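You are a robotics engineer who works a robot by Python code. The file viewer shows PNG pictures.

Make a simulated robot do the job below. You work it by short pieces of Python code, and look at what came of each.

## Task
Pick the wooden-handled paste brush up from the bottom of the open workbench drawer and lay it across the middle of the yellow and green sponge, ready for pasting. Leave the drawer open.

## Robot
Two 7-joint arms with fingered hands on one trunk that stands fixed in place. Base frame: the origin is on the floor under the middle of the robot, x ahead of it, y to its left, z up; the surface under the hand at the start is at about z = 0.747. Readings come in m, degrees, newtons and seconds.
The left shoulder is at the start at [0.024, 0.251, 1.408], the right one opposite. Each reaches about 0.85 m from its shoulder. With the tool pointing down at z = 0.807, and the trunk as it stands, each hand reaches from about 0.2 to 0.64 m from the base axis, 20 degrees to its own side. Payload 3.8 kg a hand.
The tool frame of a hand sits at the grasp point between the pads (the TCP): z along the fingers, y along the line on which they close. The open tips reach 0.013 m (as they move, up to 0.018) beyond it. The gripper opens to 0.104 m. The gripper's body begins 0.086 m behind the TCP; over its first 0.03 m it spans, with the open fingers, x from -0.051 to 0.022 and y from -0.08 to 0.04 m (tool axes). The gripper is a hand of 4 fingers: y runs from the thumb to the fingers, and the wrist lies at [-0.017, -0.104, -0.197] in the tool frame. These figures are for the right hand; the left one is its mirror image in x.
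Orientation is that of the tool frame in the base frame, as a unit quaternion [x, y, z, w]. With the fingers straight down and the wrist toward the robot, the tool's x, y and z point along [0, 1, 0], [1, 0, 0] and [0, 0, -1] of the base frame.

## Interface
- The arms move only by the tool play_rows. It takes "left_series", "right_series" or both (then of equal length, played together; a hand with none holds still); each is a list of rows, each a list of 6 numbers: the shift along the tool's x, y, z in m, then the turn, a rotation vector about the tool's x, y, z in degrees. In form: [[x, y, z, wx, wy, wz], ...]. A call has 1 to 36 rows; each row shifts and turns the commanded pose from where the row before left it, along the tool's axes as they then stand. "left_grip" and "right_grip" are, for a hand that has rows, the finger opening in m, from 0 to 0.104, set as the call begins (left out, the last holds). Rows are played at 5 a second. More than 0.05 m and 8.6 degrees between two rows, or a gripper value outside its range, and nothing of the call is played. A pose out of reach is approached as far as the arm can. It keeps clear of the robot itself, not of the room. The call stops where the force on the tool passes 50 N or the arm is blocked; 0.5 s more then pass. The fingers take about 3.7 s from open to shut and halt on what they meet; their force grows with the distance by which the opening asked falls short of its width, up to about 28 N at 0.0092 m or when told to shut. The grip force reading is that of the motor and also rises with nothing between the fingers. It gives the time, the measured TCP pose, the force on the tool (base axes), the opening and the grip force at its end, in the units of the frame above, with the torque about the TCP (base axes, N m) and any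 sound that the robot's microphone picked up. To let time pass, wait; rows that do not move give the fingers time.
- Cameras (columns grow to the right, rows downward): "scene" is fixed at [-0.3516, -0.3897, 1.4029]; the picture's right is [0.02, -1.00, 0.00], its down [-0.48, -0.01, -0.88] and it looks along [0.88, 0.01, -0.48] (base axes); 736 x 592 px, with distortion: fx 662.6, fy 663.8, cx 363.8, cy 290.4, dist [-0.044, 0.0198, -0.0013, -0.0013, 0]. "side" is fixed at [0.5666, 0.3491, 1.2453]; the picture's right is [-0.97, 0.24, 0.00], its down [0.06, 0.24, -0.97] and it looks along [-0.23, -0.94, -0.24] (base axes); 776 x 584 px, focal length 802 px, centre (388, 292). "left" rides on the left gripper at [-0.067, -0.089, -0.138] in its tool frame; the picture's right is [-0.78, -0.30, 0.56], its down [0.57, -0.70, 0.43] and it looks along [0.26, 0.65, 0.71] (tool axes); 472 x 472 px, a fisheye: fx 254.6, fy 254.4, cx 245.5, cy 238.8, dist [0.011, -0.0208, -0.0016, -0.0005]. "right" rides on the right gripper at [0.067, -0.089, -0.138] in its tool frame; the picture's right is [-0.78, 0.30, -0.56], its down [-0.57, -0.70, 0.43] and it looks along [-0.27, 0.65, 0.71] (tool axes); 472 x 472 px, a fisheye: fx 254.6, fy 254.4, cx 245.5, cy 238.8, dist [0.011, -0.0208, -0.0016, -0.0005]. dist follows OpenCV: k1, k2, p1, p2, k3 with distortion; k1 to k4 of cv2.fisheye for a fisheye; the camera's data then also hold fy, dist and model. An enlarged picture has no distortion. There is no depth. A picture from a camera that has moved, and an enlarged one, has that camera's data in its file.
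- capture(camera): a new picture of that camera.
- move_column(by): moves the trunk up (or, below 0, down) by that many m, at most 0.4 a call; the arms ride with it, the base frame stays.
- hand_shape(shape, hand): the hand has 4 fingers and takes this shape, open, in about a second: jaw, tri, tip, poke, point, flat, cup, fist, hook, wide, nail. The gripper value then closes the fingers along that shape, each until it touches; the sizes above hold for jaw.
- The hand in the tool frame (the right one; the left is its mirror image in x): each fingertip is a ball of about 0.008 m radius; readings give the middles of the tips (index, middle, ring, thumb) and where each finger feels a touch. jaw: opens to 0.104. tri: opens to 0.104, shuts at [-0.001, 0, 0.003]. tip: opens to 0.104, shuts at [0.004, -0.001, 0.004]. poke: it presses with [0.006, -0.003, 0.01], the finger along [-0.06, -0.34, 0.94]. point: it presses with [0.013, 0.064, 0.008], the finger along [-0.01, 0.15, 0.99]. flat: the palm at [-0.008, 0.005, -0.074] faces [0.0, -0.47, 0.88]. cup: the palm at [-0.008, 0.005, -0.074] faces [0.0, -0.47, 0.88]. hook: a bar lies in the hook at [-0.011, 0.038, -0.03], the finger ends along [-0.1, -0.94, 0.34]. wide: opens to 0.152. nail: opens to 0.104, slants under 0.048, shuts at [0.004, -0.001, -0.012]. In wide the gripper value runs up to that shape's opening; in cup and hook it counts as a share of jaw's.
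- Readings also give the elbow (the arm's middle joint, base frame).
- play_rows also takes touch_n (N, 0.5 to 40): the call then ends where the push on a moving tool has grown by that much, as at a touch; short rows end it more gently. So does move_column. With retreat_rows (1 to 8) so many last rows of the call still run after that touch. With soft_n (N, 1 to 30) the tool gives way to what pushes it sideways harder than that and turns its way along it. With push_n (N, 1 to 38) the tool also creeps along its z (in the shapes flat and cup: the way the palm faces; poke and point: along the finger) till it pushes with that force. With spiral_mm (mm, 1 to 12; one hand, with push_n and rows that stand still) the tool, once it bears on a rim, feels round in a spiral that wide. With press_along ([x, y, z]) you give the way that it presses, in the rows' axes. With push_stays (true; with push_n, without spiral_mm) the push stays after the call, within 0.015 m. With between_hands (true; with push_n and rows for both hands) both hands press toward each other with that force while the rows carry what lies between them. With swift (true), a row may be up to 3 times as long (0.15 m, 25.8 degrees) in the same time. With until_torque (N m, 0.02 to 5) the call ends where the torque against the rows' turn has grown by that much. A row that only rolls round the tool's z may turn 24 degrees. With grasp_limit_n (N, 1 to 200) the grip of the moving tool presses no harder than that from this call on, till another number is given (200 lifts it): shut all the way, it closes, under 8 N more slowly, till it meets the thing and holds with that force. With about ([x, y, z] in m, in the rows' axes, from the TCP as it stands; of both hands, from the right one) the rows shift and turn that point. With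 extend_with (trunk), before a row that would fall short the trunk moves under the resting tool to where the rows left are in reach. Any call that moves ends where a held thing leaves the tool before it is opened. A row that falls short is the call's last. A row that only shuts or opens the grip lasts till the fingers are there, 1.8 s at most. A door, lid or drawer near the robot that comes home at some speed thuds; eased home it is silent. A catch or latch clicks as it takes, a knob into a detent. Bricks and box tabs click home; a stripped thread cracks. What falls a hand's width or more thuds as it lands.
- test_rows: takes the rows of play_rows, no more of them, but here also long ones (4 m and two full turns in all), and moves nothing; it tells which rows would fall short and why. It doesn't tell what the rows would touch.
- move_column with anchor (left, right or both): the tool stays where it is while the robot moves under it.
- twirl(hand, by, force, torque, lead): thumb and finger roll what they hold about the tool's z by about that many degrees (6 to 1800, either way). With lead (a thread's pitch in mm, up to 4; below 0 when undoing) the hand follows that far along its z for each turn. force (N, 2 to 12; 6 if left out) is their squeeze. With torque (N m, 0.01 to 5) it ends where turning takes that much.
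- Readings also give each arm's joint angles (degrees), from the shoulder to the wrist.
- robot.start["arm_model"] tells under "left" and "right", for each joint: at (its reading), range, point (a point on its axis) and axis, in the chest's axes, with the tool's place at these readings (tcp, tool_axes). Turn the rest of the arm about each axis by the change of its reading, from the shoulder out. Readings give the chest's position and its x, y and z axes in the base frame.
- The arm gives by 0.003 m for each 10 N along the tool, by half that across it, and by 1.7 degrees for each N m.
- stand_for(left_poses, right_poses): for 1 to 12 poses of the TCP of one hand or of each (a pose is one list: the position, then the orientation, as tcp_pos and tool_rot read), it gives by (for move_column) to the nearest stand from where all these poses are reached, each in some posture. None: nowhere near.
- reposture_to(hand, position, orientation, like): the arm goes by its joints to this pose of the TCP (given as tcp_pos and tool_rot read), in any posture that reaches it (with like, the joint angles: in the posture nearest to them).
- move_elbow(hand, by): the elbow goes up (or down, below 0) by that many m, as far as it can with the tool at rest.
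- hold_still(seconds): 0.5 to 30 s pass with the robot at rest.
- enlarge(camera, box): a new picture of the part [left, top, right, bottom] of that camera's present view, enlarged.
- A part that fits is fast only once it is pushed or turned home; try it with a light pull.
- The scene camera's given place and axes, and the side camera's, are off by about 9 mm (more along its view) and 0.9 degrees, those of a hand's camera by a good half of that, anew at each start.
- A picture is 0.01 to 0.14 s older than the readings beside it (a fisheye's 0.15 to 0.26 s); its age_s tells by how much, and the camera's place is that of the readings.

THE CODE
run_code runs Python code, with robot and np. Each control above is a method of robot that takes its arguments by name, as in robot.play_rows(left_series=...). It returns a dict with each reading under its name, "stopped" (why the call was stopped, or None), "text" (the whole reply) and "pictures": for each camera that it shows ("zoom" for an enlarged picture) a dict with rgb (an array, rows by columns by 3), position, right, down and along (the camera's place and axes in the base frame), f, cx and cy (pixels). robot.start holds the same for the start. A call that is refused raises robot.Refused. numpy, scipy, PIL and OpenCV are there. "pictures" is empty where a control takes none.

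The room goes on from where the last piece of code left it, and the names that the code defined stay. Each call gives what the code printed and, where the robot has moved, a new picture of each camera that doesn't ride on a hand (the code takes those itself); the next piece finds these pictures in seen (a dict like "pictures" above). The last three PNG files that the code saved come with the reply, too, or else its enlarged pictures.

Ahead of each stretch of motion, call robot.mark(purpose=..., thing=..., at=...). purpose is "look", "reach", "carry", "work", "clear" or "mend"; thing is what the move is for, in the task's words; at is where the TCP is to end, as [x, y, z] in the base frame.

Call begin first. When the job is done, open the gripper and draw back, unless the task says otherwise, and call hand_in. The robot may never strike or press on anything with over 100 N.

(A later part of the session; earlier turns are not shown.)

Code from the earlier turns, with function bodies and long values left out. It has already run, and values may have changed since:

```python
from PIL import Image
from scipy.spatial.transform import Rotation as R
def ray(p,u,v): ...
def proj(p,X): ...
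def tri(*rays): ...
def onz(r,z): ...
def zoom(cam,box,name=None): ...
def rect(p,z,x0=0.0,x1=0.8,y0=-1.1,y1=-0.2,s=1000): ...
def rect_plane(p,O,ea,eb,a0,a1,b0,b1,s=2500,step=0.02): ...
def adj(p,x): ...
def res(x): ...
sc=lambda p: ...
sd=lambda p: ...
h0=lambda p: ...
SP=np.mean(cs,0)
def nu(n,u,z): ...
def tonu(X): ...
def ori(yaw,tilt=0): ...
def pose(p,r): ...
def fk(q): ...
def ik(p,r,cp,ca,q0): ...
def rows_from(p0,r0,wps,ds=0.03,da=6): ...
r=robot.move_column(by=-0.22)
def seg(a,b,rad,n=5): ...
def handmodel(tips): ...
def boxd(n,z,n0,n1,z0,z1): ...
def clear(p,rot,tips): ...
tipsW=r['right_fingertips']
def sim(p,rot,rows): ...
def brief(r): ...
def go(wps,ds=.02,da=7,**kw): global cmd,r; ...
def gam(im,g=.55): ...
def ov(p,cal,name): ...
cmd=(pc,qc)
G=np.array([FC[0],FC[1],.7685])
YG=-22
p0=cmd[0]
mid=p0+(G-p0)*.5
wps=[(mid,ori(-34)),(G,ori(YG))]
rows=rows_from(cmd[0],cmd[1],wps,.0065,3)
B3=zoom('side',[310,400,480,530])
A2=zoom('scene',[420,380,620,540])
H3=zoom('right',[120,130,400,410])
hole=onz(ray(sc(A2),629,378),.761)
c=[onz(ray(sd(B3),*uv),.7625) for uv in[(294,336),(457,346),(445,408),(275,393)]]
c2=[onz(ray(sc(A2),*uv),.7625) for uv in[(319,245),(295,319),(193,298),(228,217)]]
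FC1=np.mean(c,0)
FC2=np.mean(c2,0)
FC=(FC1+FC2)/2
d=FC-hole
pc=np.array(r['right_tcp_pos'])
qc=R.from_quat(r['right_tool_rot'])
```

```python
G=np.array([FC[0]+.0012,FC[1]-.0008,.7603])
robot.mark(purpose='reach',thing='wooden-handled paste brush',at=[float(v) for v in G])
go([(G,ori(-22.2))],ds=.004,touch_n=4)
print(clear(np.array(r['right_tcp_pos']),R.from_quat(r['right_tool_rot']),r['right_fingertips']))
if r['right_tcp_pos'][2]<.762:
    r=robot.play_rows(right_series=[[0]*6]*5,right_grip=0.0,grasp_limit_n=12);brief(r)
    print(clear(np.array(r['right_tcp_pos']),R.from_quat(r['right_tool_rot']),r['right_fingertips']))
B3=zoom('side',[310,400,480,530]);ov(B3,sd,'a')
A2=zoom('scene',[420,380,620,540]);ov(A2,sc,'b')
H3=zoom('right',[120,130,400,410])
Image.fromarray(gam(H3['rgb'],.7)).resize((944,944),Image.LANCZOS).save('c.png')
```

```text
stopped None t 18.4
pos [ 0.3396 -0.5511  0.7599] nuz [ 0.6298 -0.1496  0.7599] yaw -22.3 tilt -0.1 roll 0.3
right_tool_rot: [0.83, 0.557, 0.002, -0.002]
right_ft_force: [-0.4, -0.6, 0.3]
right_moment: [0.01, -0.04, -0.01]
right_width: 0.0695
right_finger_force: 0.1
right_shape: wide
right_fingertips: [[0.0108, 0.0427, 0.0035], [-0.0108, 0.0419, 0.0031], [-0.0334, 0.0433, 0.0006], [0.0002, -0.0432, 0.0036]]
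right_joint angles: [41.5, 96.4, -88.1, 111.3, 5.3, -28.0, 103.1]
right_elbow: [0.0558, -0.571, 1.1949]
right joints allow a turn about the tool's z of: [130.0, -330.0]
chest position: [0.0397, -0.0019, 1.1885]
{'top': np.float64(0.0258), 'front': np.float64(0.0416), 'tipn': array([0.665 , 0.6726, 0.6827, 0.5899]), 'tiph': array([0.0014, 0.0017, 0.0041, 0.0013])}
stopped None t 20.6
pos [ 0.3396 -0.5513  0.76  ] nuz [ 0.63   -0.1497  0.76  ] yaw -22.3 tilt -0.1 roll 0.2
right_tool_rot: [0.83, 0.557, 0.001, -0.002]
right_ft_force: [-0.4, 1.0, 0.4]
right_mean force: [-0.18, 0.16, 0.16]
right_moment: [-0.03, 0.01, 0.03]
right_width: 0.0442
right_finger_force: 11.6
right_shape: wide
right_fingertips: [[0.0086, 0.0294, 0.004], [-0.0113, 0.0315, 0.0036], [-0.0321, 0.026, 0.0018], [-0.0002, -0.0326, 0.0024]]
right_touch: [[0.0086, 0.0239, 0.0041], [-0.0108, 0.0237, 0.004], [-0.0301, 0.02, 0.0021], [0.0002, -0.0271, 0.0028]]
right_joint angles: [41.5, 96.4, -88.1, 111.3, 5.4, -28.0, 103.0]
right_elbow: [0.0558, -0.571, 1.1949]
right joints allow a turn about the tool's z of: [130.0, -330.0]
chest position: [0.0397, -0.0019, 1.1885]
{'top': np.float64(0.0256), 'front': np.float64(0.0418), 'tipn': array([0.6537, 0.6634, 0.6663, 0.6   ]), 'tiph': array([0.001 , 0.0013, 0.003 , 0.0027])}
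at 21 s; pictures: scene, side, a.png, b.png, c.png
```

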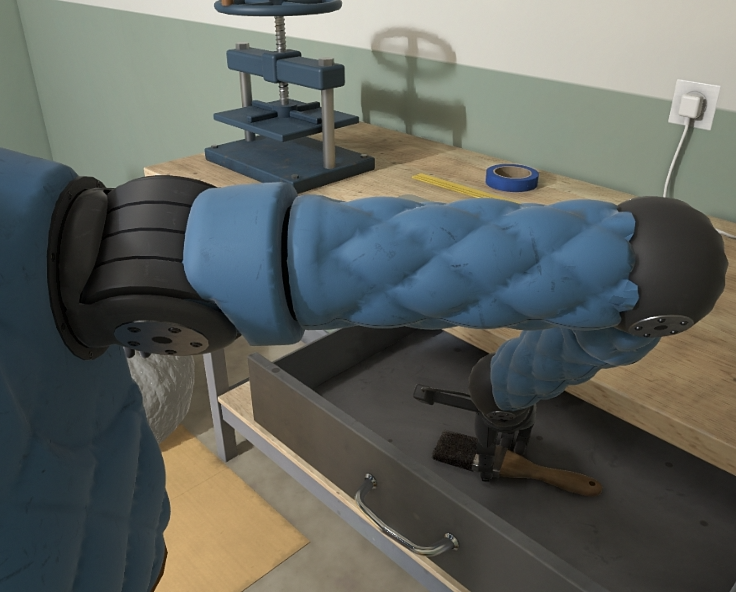

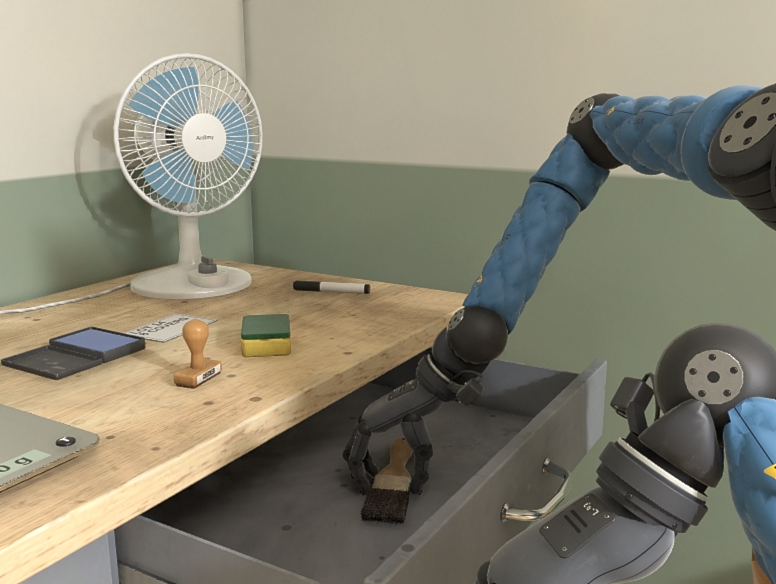

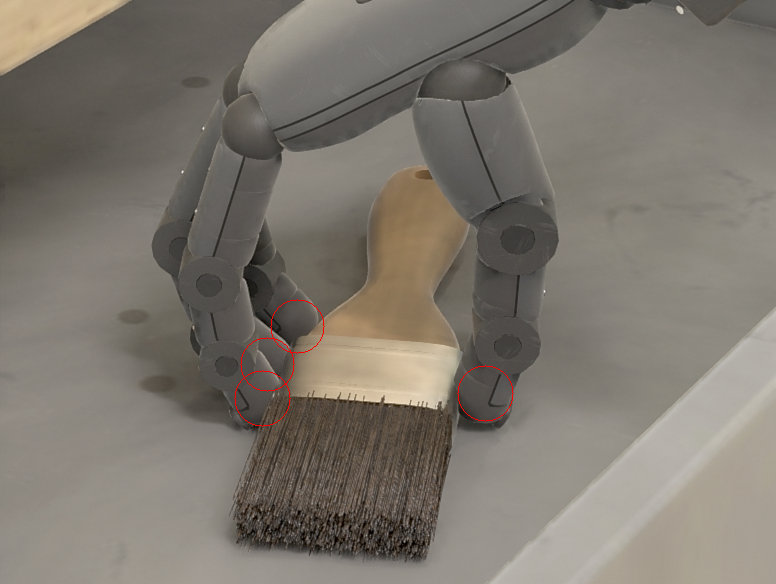

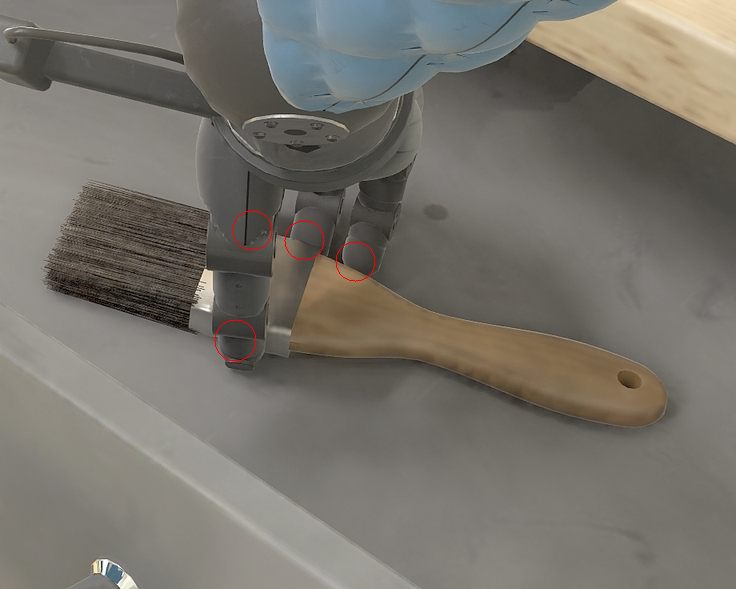

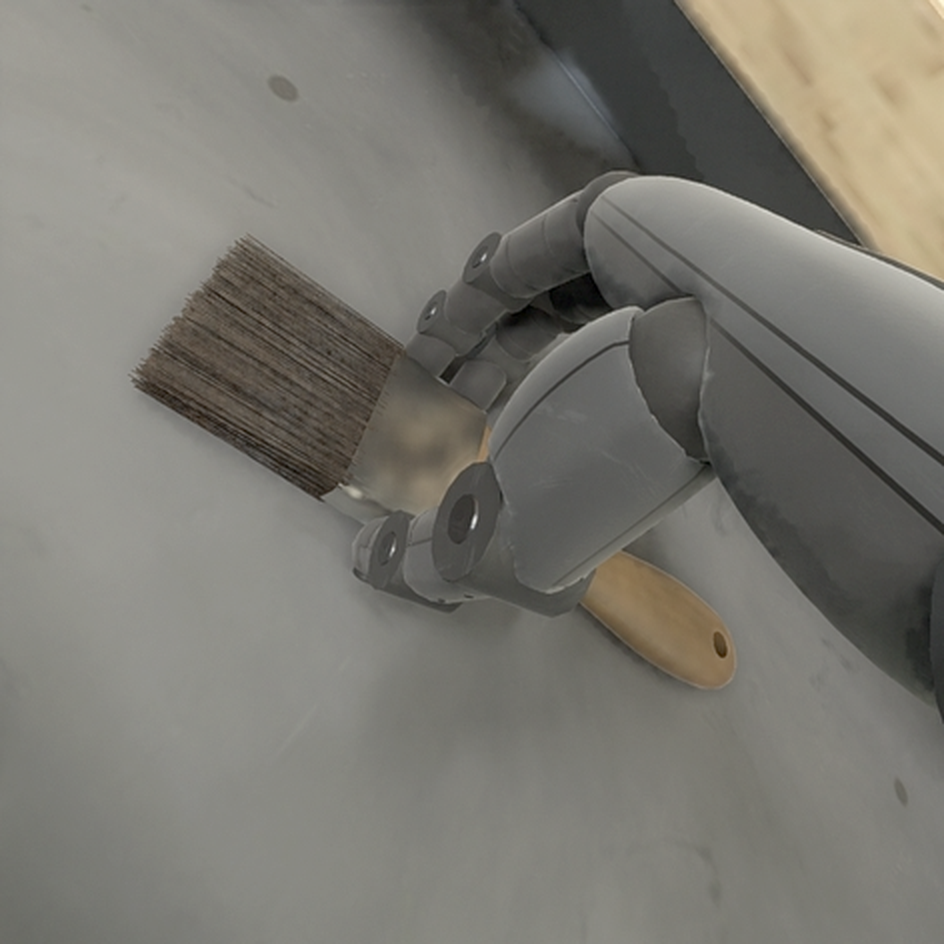

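```python
YP=-96.5
PL=SP+ori(YP).apply([1,0,0])*.028;PL[2]=.945
lift=[(nu(.629,-.15,.772),ori(-22.5),.004),(nu(.618,-.15,.81),ori(-27),.01),(nu(.612,-.152,.88),ori(-38),.016),(nu(.62,-.154,.94),ori(-47),.016),(nu(.645,-.156,.975),ori(-54),.013)]
over=[(nu(.70,-.158,.995),ori(-66),.016),(nu(.80,-.16,.995),ori(-87),.018),(PL+[0,0,.022],ori(YP),.012)]
BR=np.array([[x,y,z] for x,w in[(-.146,.008),(-.11,.016),(-.018,.025),(.068,.027)] for y in(-w,w) for z in(-.003,.013)])
for p,q in sim(cmd[0],cmd[1],rows_from(cmd[0],cmd[1],[w[:2] for w in lift+over],.03,8)):
    W=p+q.apply(BR);Wn=tonu(W);c=clear(p,q,r['right_fingertips'])
    S=handmodel(r['right_fingertips']);SW=p+q.apply(S[:,:3])
    dst=lambda W:np.hypot(np.hypot(W[:,0]-.568,W[:,1]+.608),np.maximum(W[:,2]-.965,0))-.018
    print(tonu(p),c['top'],c['front'],'brush-top %.3f'%boxd(Wn[:,0],Wn[:,2],.7055,2,.86,.9).min(),'stamp %.3f %.3f'%(dst(W).min(),(dst(SW)-S[:,3]).min()))
t=robot.test_rows(right_series=rows_from(cmd[0],cmd[1],[w[:2] for w in lift+over]+[(PL,ori(YP))],.03,8));print(t['text'])
robot.mark(purpose='carry',thing='wooden-handled paste brush',at=[float(v) for v in PL])
go(lift,da=4)
B3=zoom('side',[280,200,520,400]);ov(B3,sd,'a')
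H3=zoom('right',[120,130,400,410])
Image.fromarray(gam(H3['rgb'],.7)).resize((944,944),Image.LANCZOS).save('c.png')
```

```text
[ 0.629 -0.15   0.772] 0.0222 0.0506 brush-top 0.086 stamp 0.191 0.161
[ 0.6235 -0.15    0.791 ] 0.0236 0.0657 brush-top 0.070 stamp 0.194 0.166
[ 0.618 -0.15   0.81 ] 0.0249 0.0823 brush-top 0.058 stamp 0.196 0.170
[ 0.616  -0.1507  0.8333] 0.0279 0.0948 brush-top 0.051 stamp 0.194 0.173
[ 0.614  -0.1513  0.8567] 0.0315 0.0986 brush-top 0.055 stamp 0.192 0.175
[ 0.612 -0.152  0.88 ] 0.0411 0.1004 brush-top 0.064 stamp 0.190 0.177
[ 0.6147 -0.1527  0.9   ] 0.0471 0.1094 brush-top 0.065 stamp 0.184 0.176
[ 0.6173 -0.1533  0.92  ] 0.0508 0.12 brush-top 0.063 stamp 0.179 0.175
[ 0.62  -0.154  0.94 ] 0.0575 0.1328 brush-top 0.062 stamp 0.173 0.175
[ 0.6325 -0.155   0.9575] 0.0606 0.1533 brush-top 0.060 stamp 0.159 0.169
[ 0.645 -0.156  0.975] 0.0691 0.1742 brush-top 0.066 stamp 0.145 0.166
[ 0.6725 -0.157   0.985 ] 0.073 0.2025 brush-top 0.072 stamp 0.117 0.154
[ 0.7   -0.158  0.995] 0.083 0.2316 brush-top 0.082 stamp 0.095 0.142
[ 0.725  -0.1585  0.995 ] 0.083 0.2536 brush-top 0.082 stamp 0.080 0.132
[ 0.75  -0.159  0.995] 0.083 0.2765 brush-top 0.082 stamp 0.073 0.124
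[ 0.775  -0.1595  0.995 ] 0.083 0.3002 brush-top 0.082 stamp 0.055 0.115
[ 0.8   -0.16   0.995] 0.083 0.3245 brush-top 0.082 stamp 0.048 0.099
[ 0.8228 -0.1595  0.9857] 0.0737 0.3431 brush-top 0.073 stamp 0.050 0.087
[ 0.8455 -0.1589  0.9763] 0.0643 0.3622 brush-top 0.063 stamp 0.062 0.079
[ 0.8683 -0.1584  0.967 ] 0.055 0.3822 brush-top 0.054 stamp 0.081 0.077
every row is in reach
right fingertips at the last pose, as now bent (base frame): [[0.504, -0.756, 0.942], [0.484, -0.755, 0.942], [0.464, -0.748, 0.946], [0.503, -0.694, 0.943]]
stopped None t 25.3
pos [ 0.344  -0.5665  0.9752] nuz [ 0.6438 -0.1573  0.9752] yaw -54.3 tilt 0.2 roll 0.3
right_tool_rot: [0.952, 0.307, 0.003, 0.001]
right_ft_force: [0.1, 0.4, -1.1]
right_moment: [0.04, 0.01, 0.0]
right_width: 0.0439
right_finger_force: 11.2
right_shape: wide
right_fingertips: [[0.0086, 0.0294, 0.004], [-0.0113, 0.0315, 0.0036], [-0.032, 0.0257, 0.0], [-0.0002, -0.0326, 0.0024]]
right_touch: [[0.0088, 0.0247, 0.0048], [-0.011, 0.0242, 0.0038], [-0.0299, 0.02, 0.0019], [-0.0002, -0.0274, 0.0032]]
right_joint angles: [48.6, 114.5, -58.6, 130.0, 55.3, -63.5, 90.9]
right_elbow: [-0.006, -0.5531, 1.2767]
right joints allow a turn about the tool's z of: [50.0, -40.0]
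chest position: [0.0412, -0.0028, 1.1877]
at 25 s; pictures: scene, side, a.png, c.png
```

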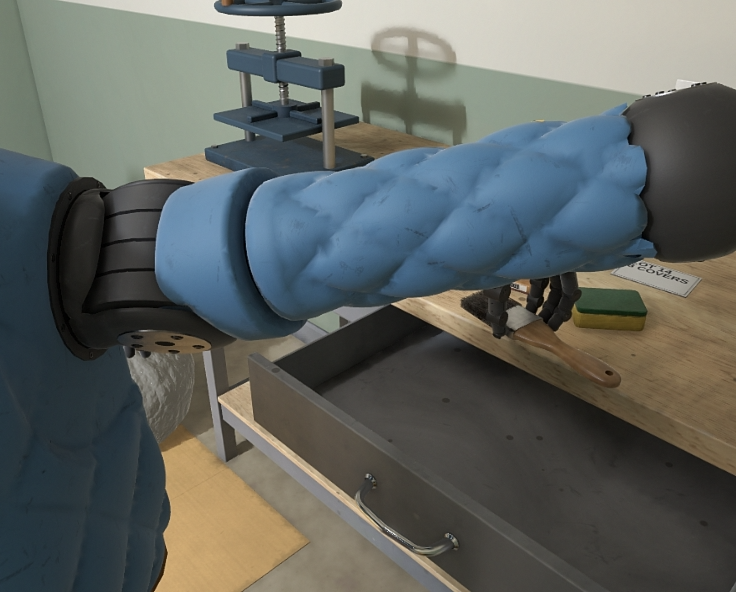

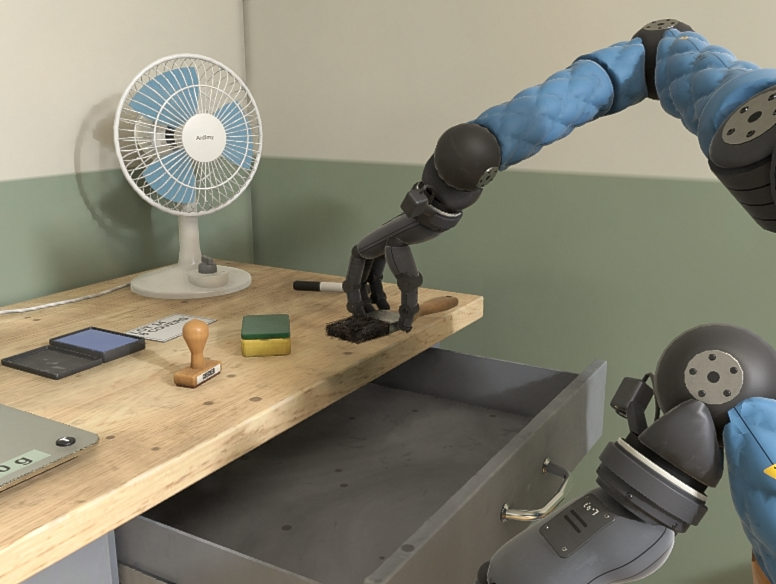

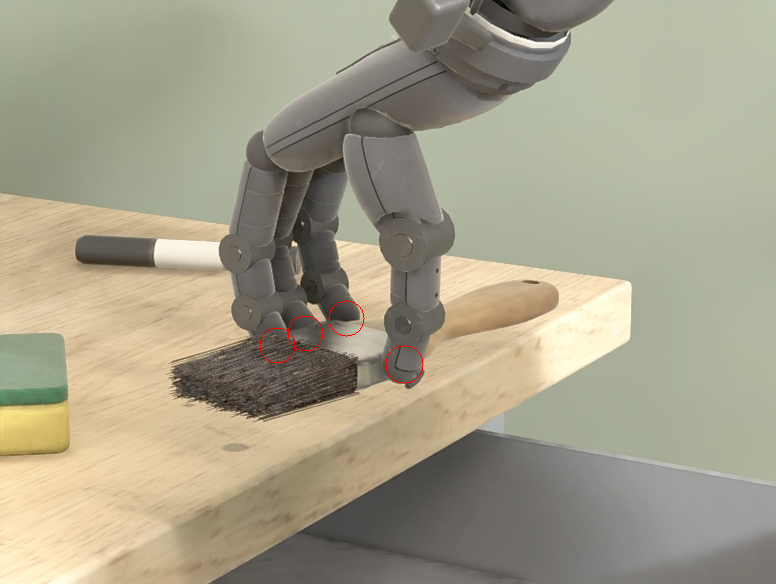

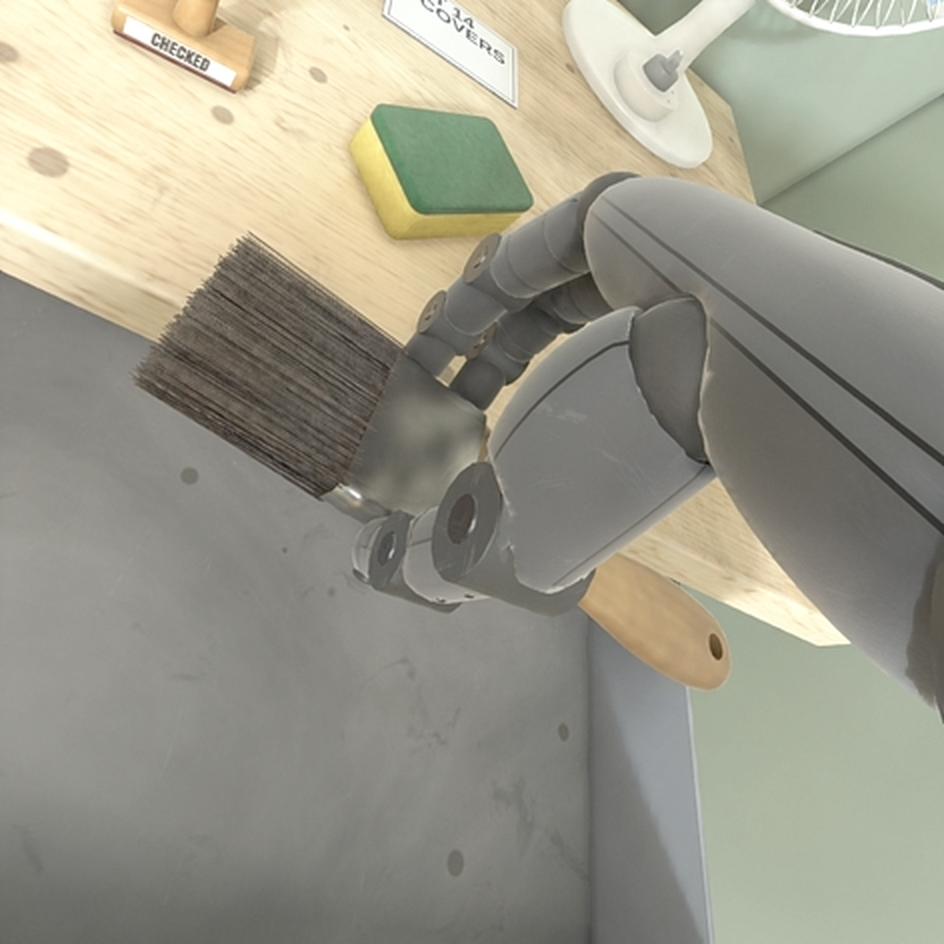

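```python
over=[(nu(.70,-.158,.988),ori(-66),.016),(nu(.80,-.16,.985),ori(-87),.018),(PL+[0,0,.02],ori(YP),.012)]
t=robot.test_rows(right_series=rows_from(cmd[0],cmd[1],over+[(PL,ori(YP))],.02,4));print(t['text'])
if 'every row' in t['text']:
    robot.mark(purpose='carry',thing='wooden-handled paste brush',at=[float(v) for v in PL])
    go(over,da=4)
    B3=zoom('side',[180,240,380,390]);ov(B3,sd,'a')
    A2=zoom('scene',[520,220,700,364]);ov(A2,sc,'b')
    H3=zoom('right',[110,130,400,420])
    Image.fromarray(H3['rgb']).resize((944,944),Image.LANCZOS).save('c.png')
```

```text
every row is in reach
right fingertips at the last pose, as now bent (base frame): [[0.505, -0.756, 0.942], [0.485, -0.755, 0.942], [0.465, -0.747, 0.946], [0.503, -0.694, 0.943]]
stopped None t 29.4
pos [ 0.4992 -0.7254  0.9672] nuz [ 0.8659 -0.1599  0.9672] yaw -96.7 tilt 0.1 roll 0.2
right_tool_rot: [0.998, -0.058, 0.002, 0.001]
right_ft_force: [-0.2, -0.2, -1.2]
right_moment: [-0.02, -0.01, 0.02]
right_width: 0.0437
right_finger_force: 11.8
right_shape: wide
right_fingertips: [[0.0086, 0.0294, 0.004], [-0.0113, 0.0315, 0.0036], [-0.032, 0.0257, 0.0], [-0.0002, -0.0326, 0.0024]]
right_touch: [[0.0093, 0.024, 0.0042], [-0.0114, 0.0248, 0.0038], [-0.0302, 0.0191, 0.0032], [0.0001, -0.0275, 0.0025]]
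right_joint angles: [65.4, 63.5, -41.9, 59.4, 30.9, -94.7, 80.0]
right_elbow: [0.2062, -0.5325, 1.1261]
right joints allow a turn about the tool's z of: [30.0, -110.0]
chest position: [0.0423, -0.0019, 1.1868]
at 29 s; pictures: scene, side, a.png, b.png, c.png
```

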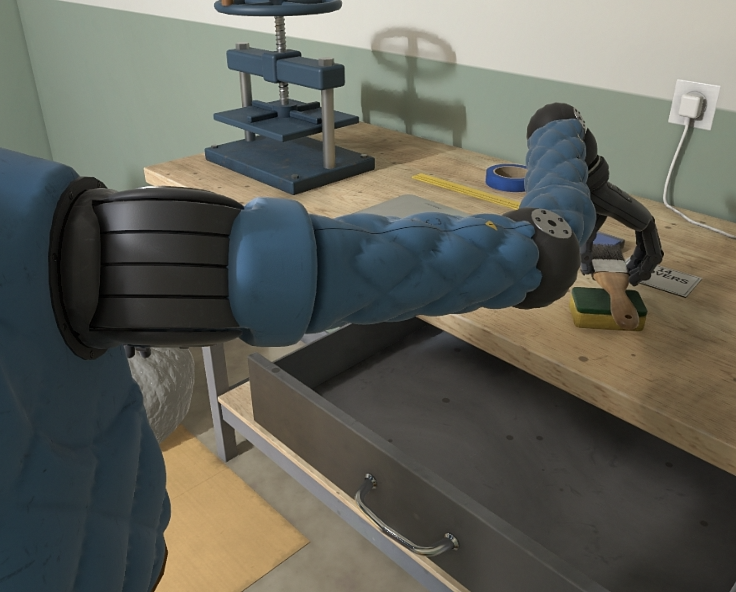

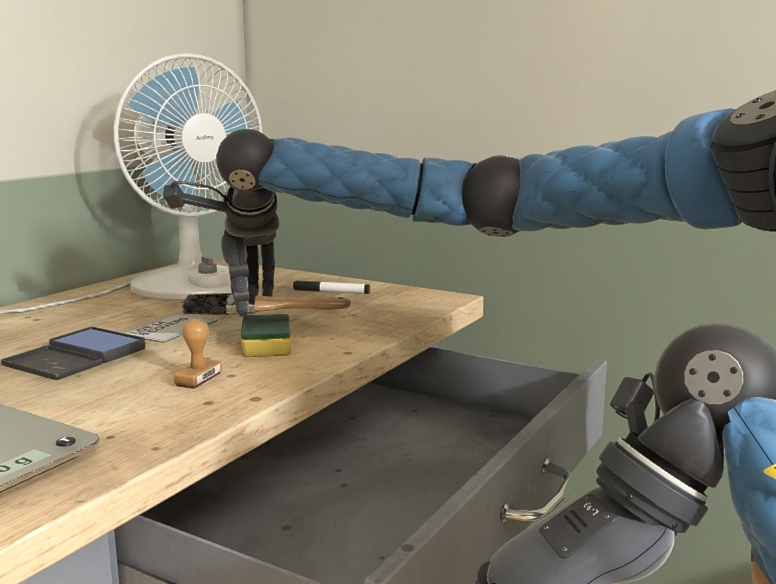

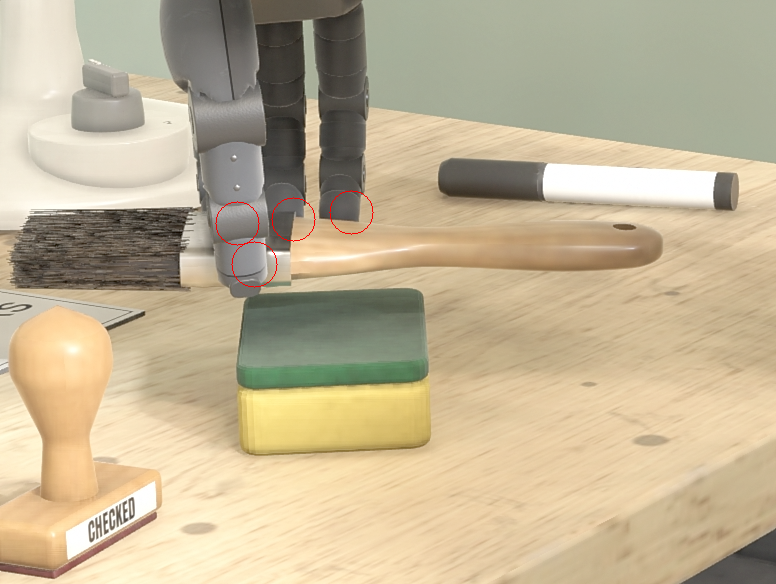

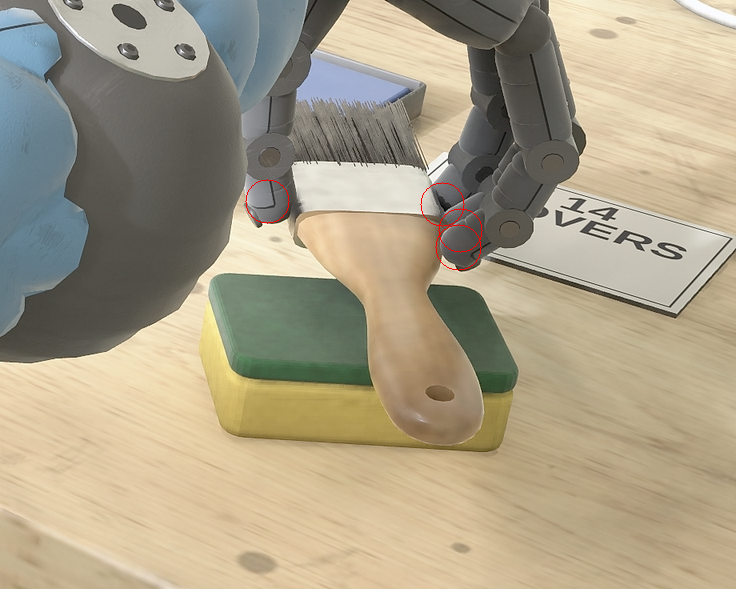

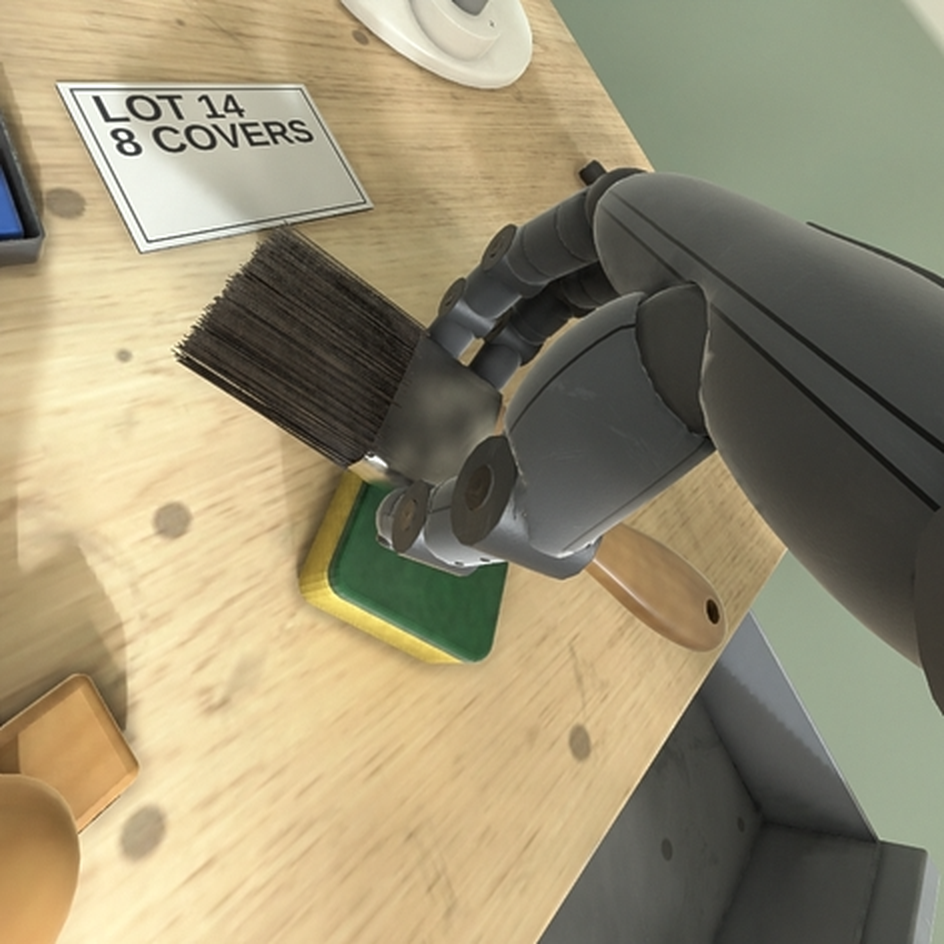

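```python
hole,e=tri(ray(sc(A2),439,393),ray(sd(B3),624,227));print('hole',hole,e)
f1,e=tri(ray(sc(A2),303,211),ray(sd(B3),291,251));print('ferrule/handle left',f1,e)
f2,e=tri(ray(sc(A2),437,216),ray(sd(B3),294,214));print('ferrule/handle right',f2,e)
J=(f1+f2)/2;d=J-hole;print(J,np.degrees(np.arctan2(d[1],d[0])),d)
ax=d/np.linalg.norm(d);print('junction rel sponge centre: along',(J-SP)[:2]@ax[:2],'across',np.cross(ax,J-SP)[2])
```

```text
hole [ 0.3713 -0.7101  0.965 ] [0.0002, 0.0002]
ferrule/handle left [ 0.4898 -0.7015  0.9668] [0.0007, 0.0007]
ferrule/handle right [ 0.4847 -0.7463  0.9682] [0.0004, 0.0004]
[ 0.4873 -0.7239  0.9675] -6.762523727752419 [ 0.116  -0.0138  0.0025]
junction rel sponge centre: along 0.013136401179799567 across 0.0004114382130793251
at 29 s; pictures: none, as the robot has not moved
```

```python
PL2=PL-ori(YP).apply([1,0,0])*.003;PL2[2]=.9435
robot.mark(purpose='carry',thing='wooden-handled paste brush',at=[float(v) for v in PL2])
go([(PL2+[0,0,.006],ori(YP),.004),(PL2,ori(YP),.0015)],touch_n=2.5)
B3=zoom('side',[175,260,365,390]);ov(B3,sd,'a')
A2=zoom('scene',[520,220,700,364]);ov(A2,sc,'b')
```

```text
stopped None t 31.4
pos [ 0.4967 -0.7254  0.9441] nuz [ 0.8642 -0.1617  0.9441] yaw -96.8 tilt 0.1 roll 0.4
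right_tool_rot: [0.998, -0.059, 0.003, 0.001]
right_ft_force: [-0.9, 0.2, 0.3]
right_moment: [0.0, -0.01, -0.02]
right_width: 0.0435
right_finger_force: 12.0
right_shape: wide
right_fingertips: [[0.0086, 0.0294, 0.004], [-0.0113, 0.0315, 0.0036], [-0.032, 0.0257, 0.0], [-0.0002, -0.0326, 0.0024]]
right_touch: [[0.0089, 0.0239, 0.0047], [-0.0105, 0.0249, 0.0041], [-0.0303, 0.0199, 0.002], [0.0008, -0.0264, 0.0025]]
right_joint angles: [62.0, 63.8, -41.5, 59.8, 31.7, -92.7, 81.9]
right_elbow: [0.2053, -0.5311, 1.1164]
right joints allow a turn about the tool's z of: [30.0, -110.0]
chest position: [0.0421, -0.0017, 1.1868]
at 31 s; pictures: scene, side, a.png, b.png
```

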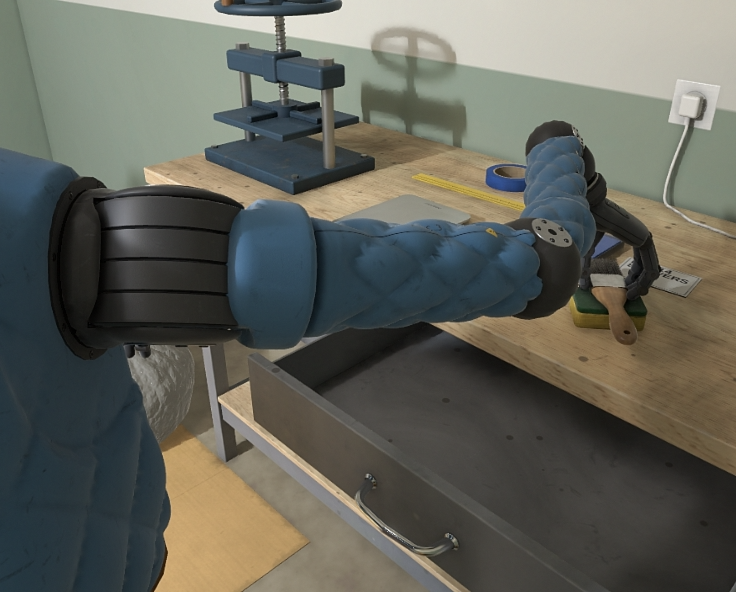

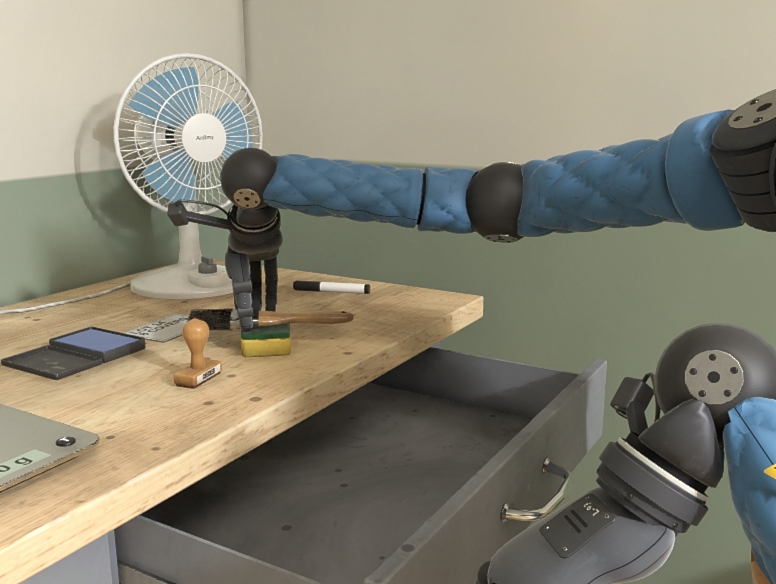

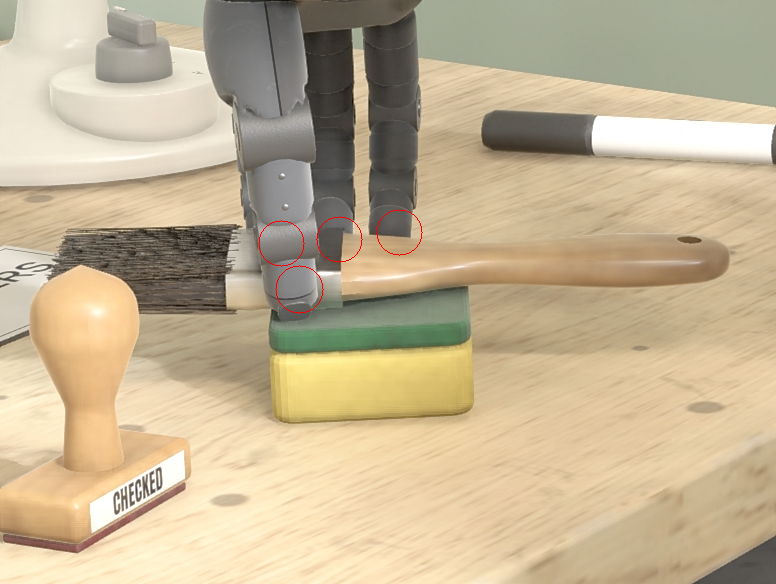

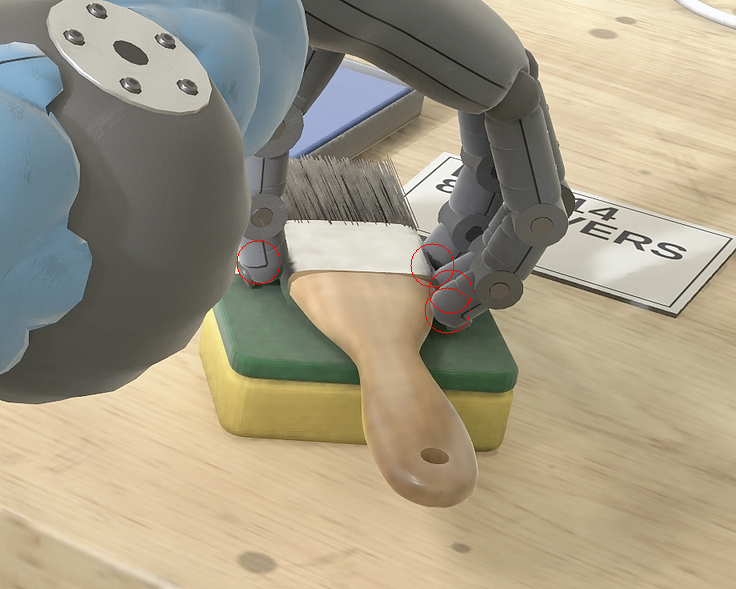

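```python
END=np.array([.42,-.63,1.07])
robot.mark(purpose='clear',thing='wooden-handled paste brush',at=[float(v) for v in END])
go([(PL2+[0,0,.0009],ori(YP),.0003)],right_grip=0.072)
B3=zoom('side',[175,260,365,390]);ov(B3,sd,'a')
A2=zoom('scene',[520,220,700,364]);ov(A2,sc,'b')
```

```text
stopped None t 33.2
pos [ 0.4965 -0.7263  0.946 ] nuz [ 0.8647 -0.1625  0.946 ] yaw -96.7 tilt 0.1 roll 0.2
right_tool_rot: [0.998, -0.058, 0.002, 0.001]
right_ft_force: [0.3, 0.6, -0.6]
right_moment: [0.0, 0.0, 0.0]
right_width: 0.074
right_finger_force: 0.0
right_shape: wide
right_fingertips: [[0.011, 0.0435, 0.0038], [-0.0114, 0.0442, 0.0045], [-0.0333, 0.0431, 0.0014], [-0.0004, -0.045, 0.0037]]
right_joint angles: [62.1, 63.8, -41.5, 60.0, 31.6, -92.9, 81.9]
right_elbow: [0.2053, -0.5311, 1.1164]
right joints allow a turn about the tool's z of: [30.0, -110.0]
chest position: [0.0422, -0.0018, 1.1868]
at 33 s; pictures: scene, side, a.png, b.png
```

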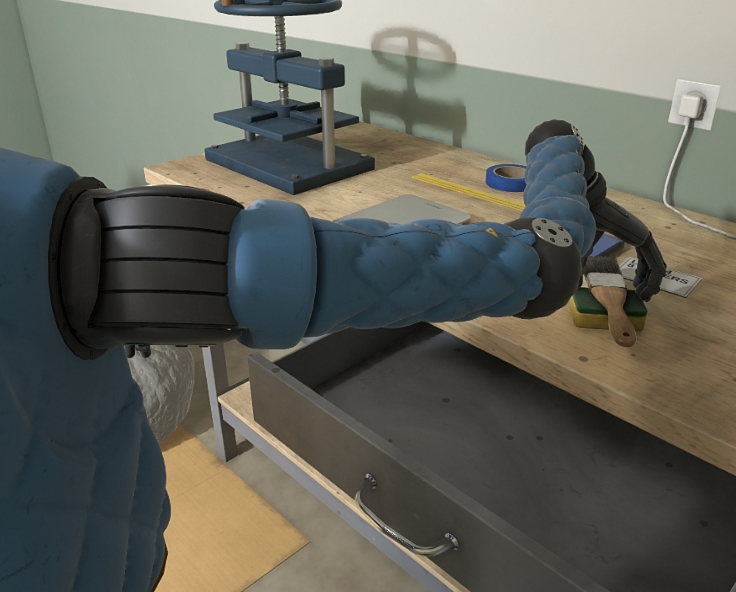

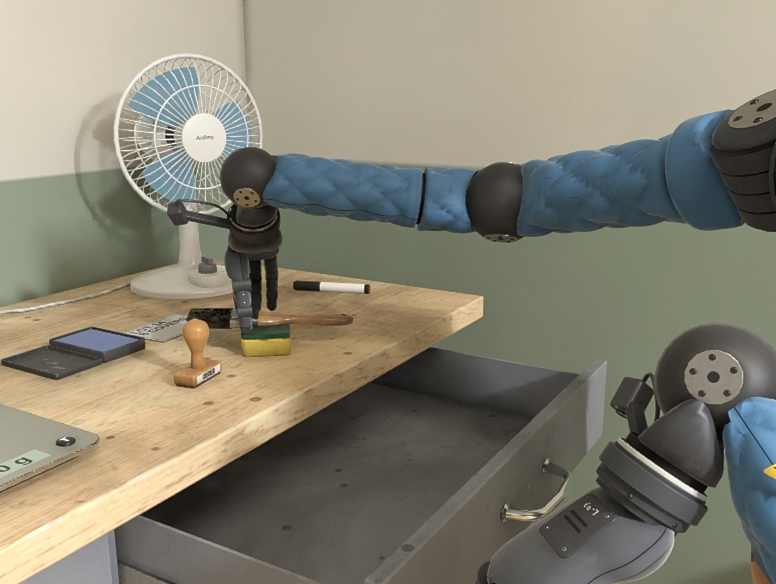

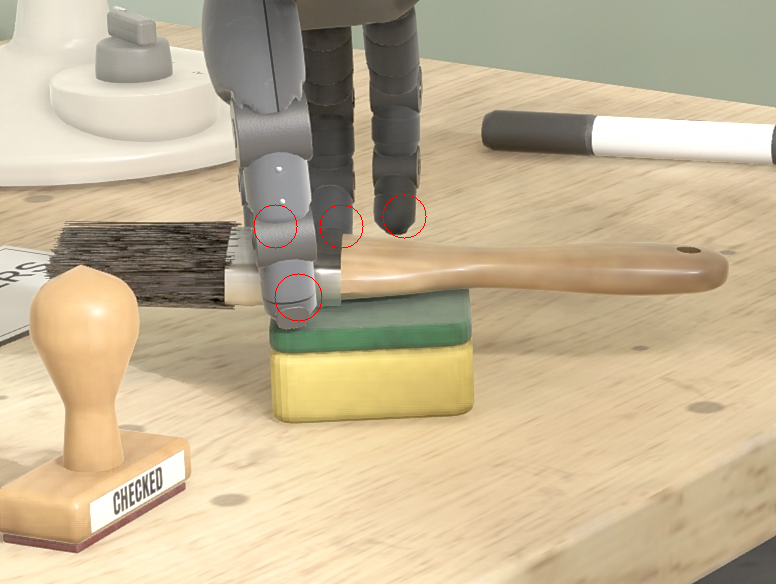

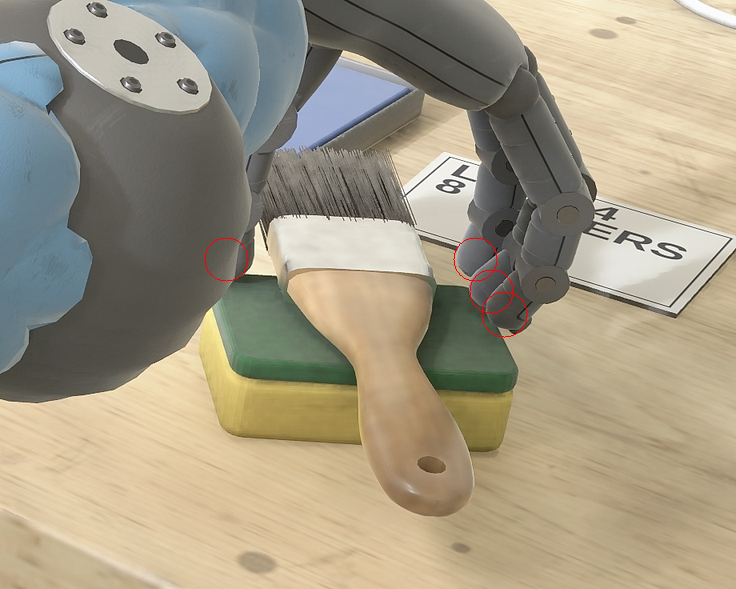

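```python
END=np.array([.39,-.61,1.06])
wps=[(PL2+[0,0,.045],ori(YP),.012),(PL2+[-.025,.025,.09],ori(-90),.02),(END,ori(-68),.025)]
t=robot.test_rows(right_series=rows_from(cmd[0],cmd[1],wps,.02,6));print(t['text'])
if 'every row' in t['text']:
    robot.mark(purpose='clear',thing='wooden-handled paste brush',at=[float(v) for v in END])
    go(wps,da=6)
    B4=zoom('side',[175,260,365,390],'a')
    A4=zoom('scene',[520,220,700,364],'b')
    H4=zoom('right',[130,100,400,370])
    Image.fromarray(H4['rgb']).resize((944,944),Image.LANCZOS).save('c.png')
```

```text
every row is in reach
right fingertips at the last pose, as now bent (base frame): [[0.414, -0.647, 1.056], [0.394, -0.655, 1.056], [0.373, -0.662, 1.059], [0.371, -0.568, 1.057]]
stopped None t 36.3
pos [ 0.3885 -0.6098  1.0615] nuz [ 0.7059 -0.1565  1.0615] yaw -68.3 tilt -0.2 roll 0.3
right_tool_rot: [0.982, 0.188, 0.002, -0.002]
right_ft_force: [-0.6, 0.1, -0.5]
right_moment: [-0.01, 0.02, 0.01]
right_width: 0.0741
right_finger_force: 0.1
right_shape: wide
right_fingertips: [[0.011, 0.0435, 0.0038], [-0.0114, 0.0442, 0.0045], [-0.0333, 0.0431, 0.0014], [-0.0004, -0.045, 0.0037]]
right_joint angles: [58.3, 100.9, -44.4, 113.8, 62.7, -90.6, 82.6]
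right_elbow: [0.0408, -0.5702, 1.2283]
right joints allow a turn about the tool's z of: [20.0, -150.0]
chest position: [0.0392, -0.0019, 1.1896]
at 36 s; pictures: scene, side, a.png, b.png, c.png
```

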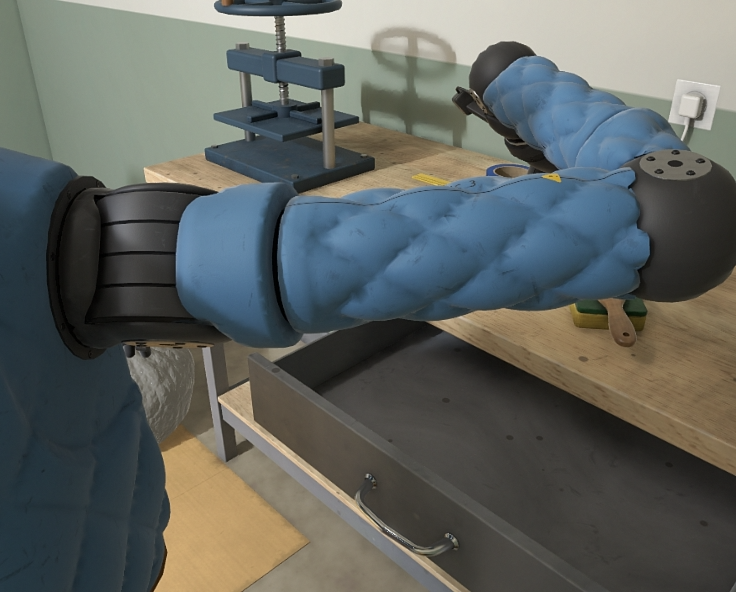

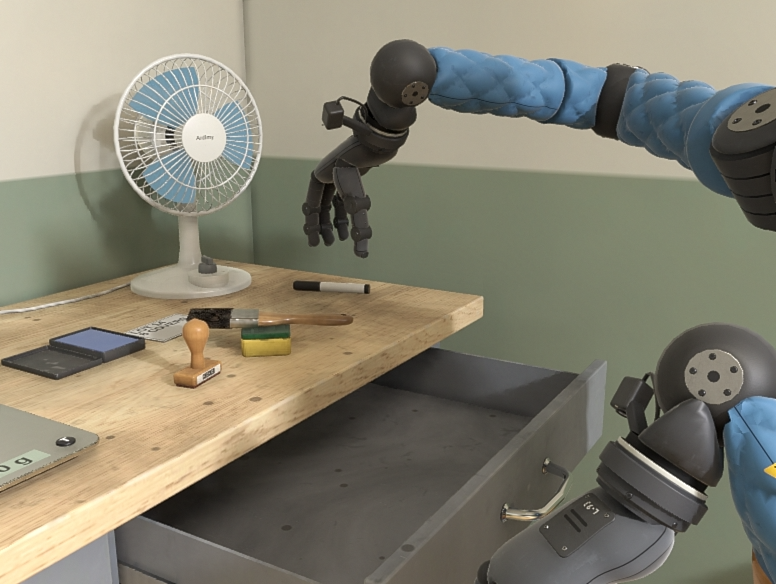

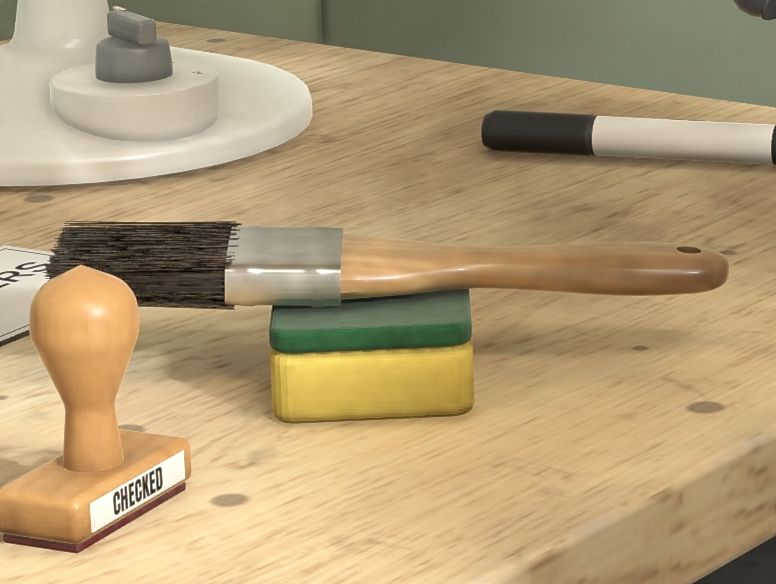

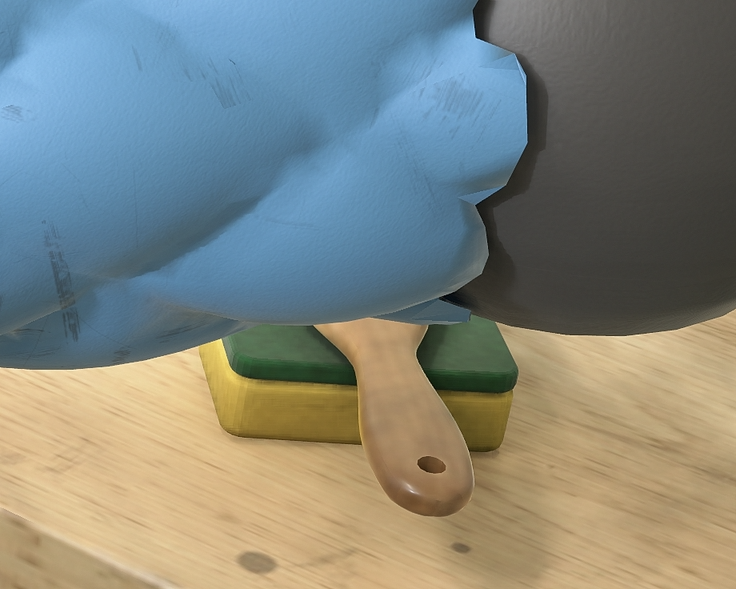

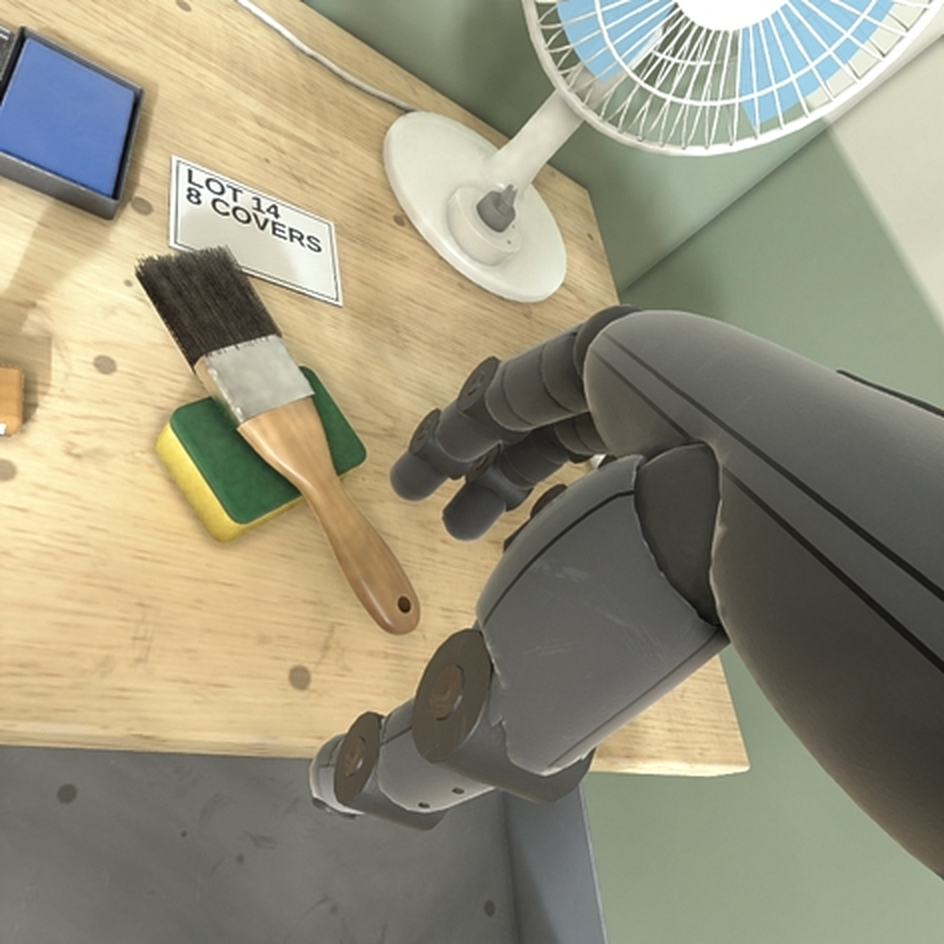

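Request:
hand_in()

```text
Handed in.
```

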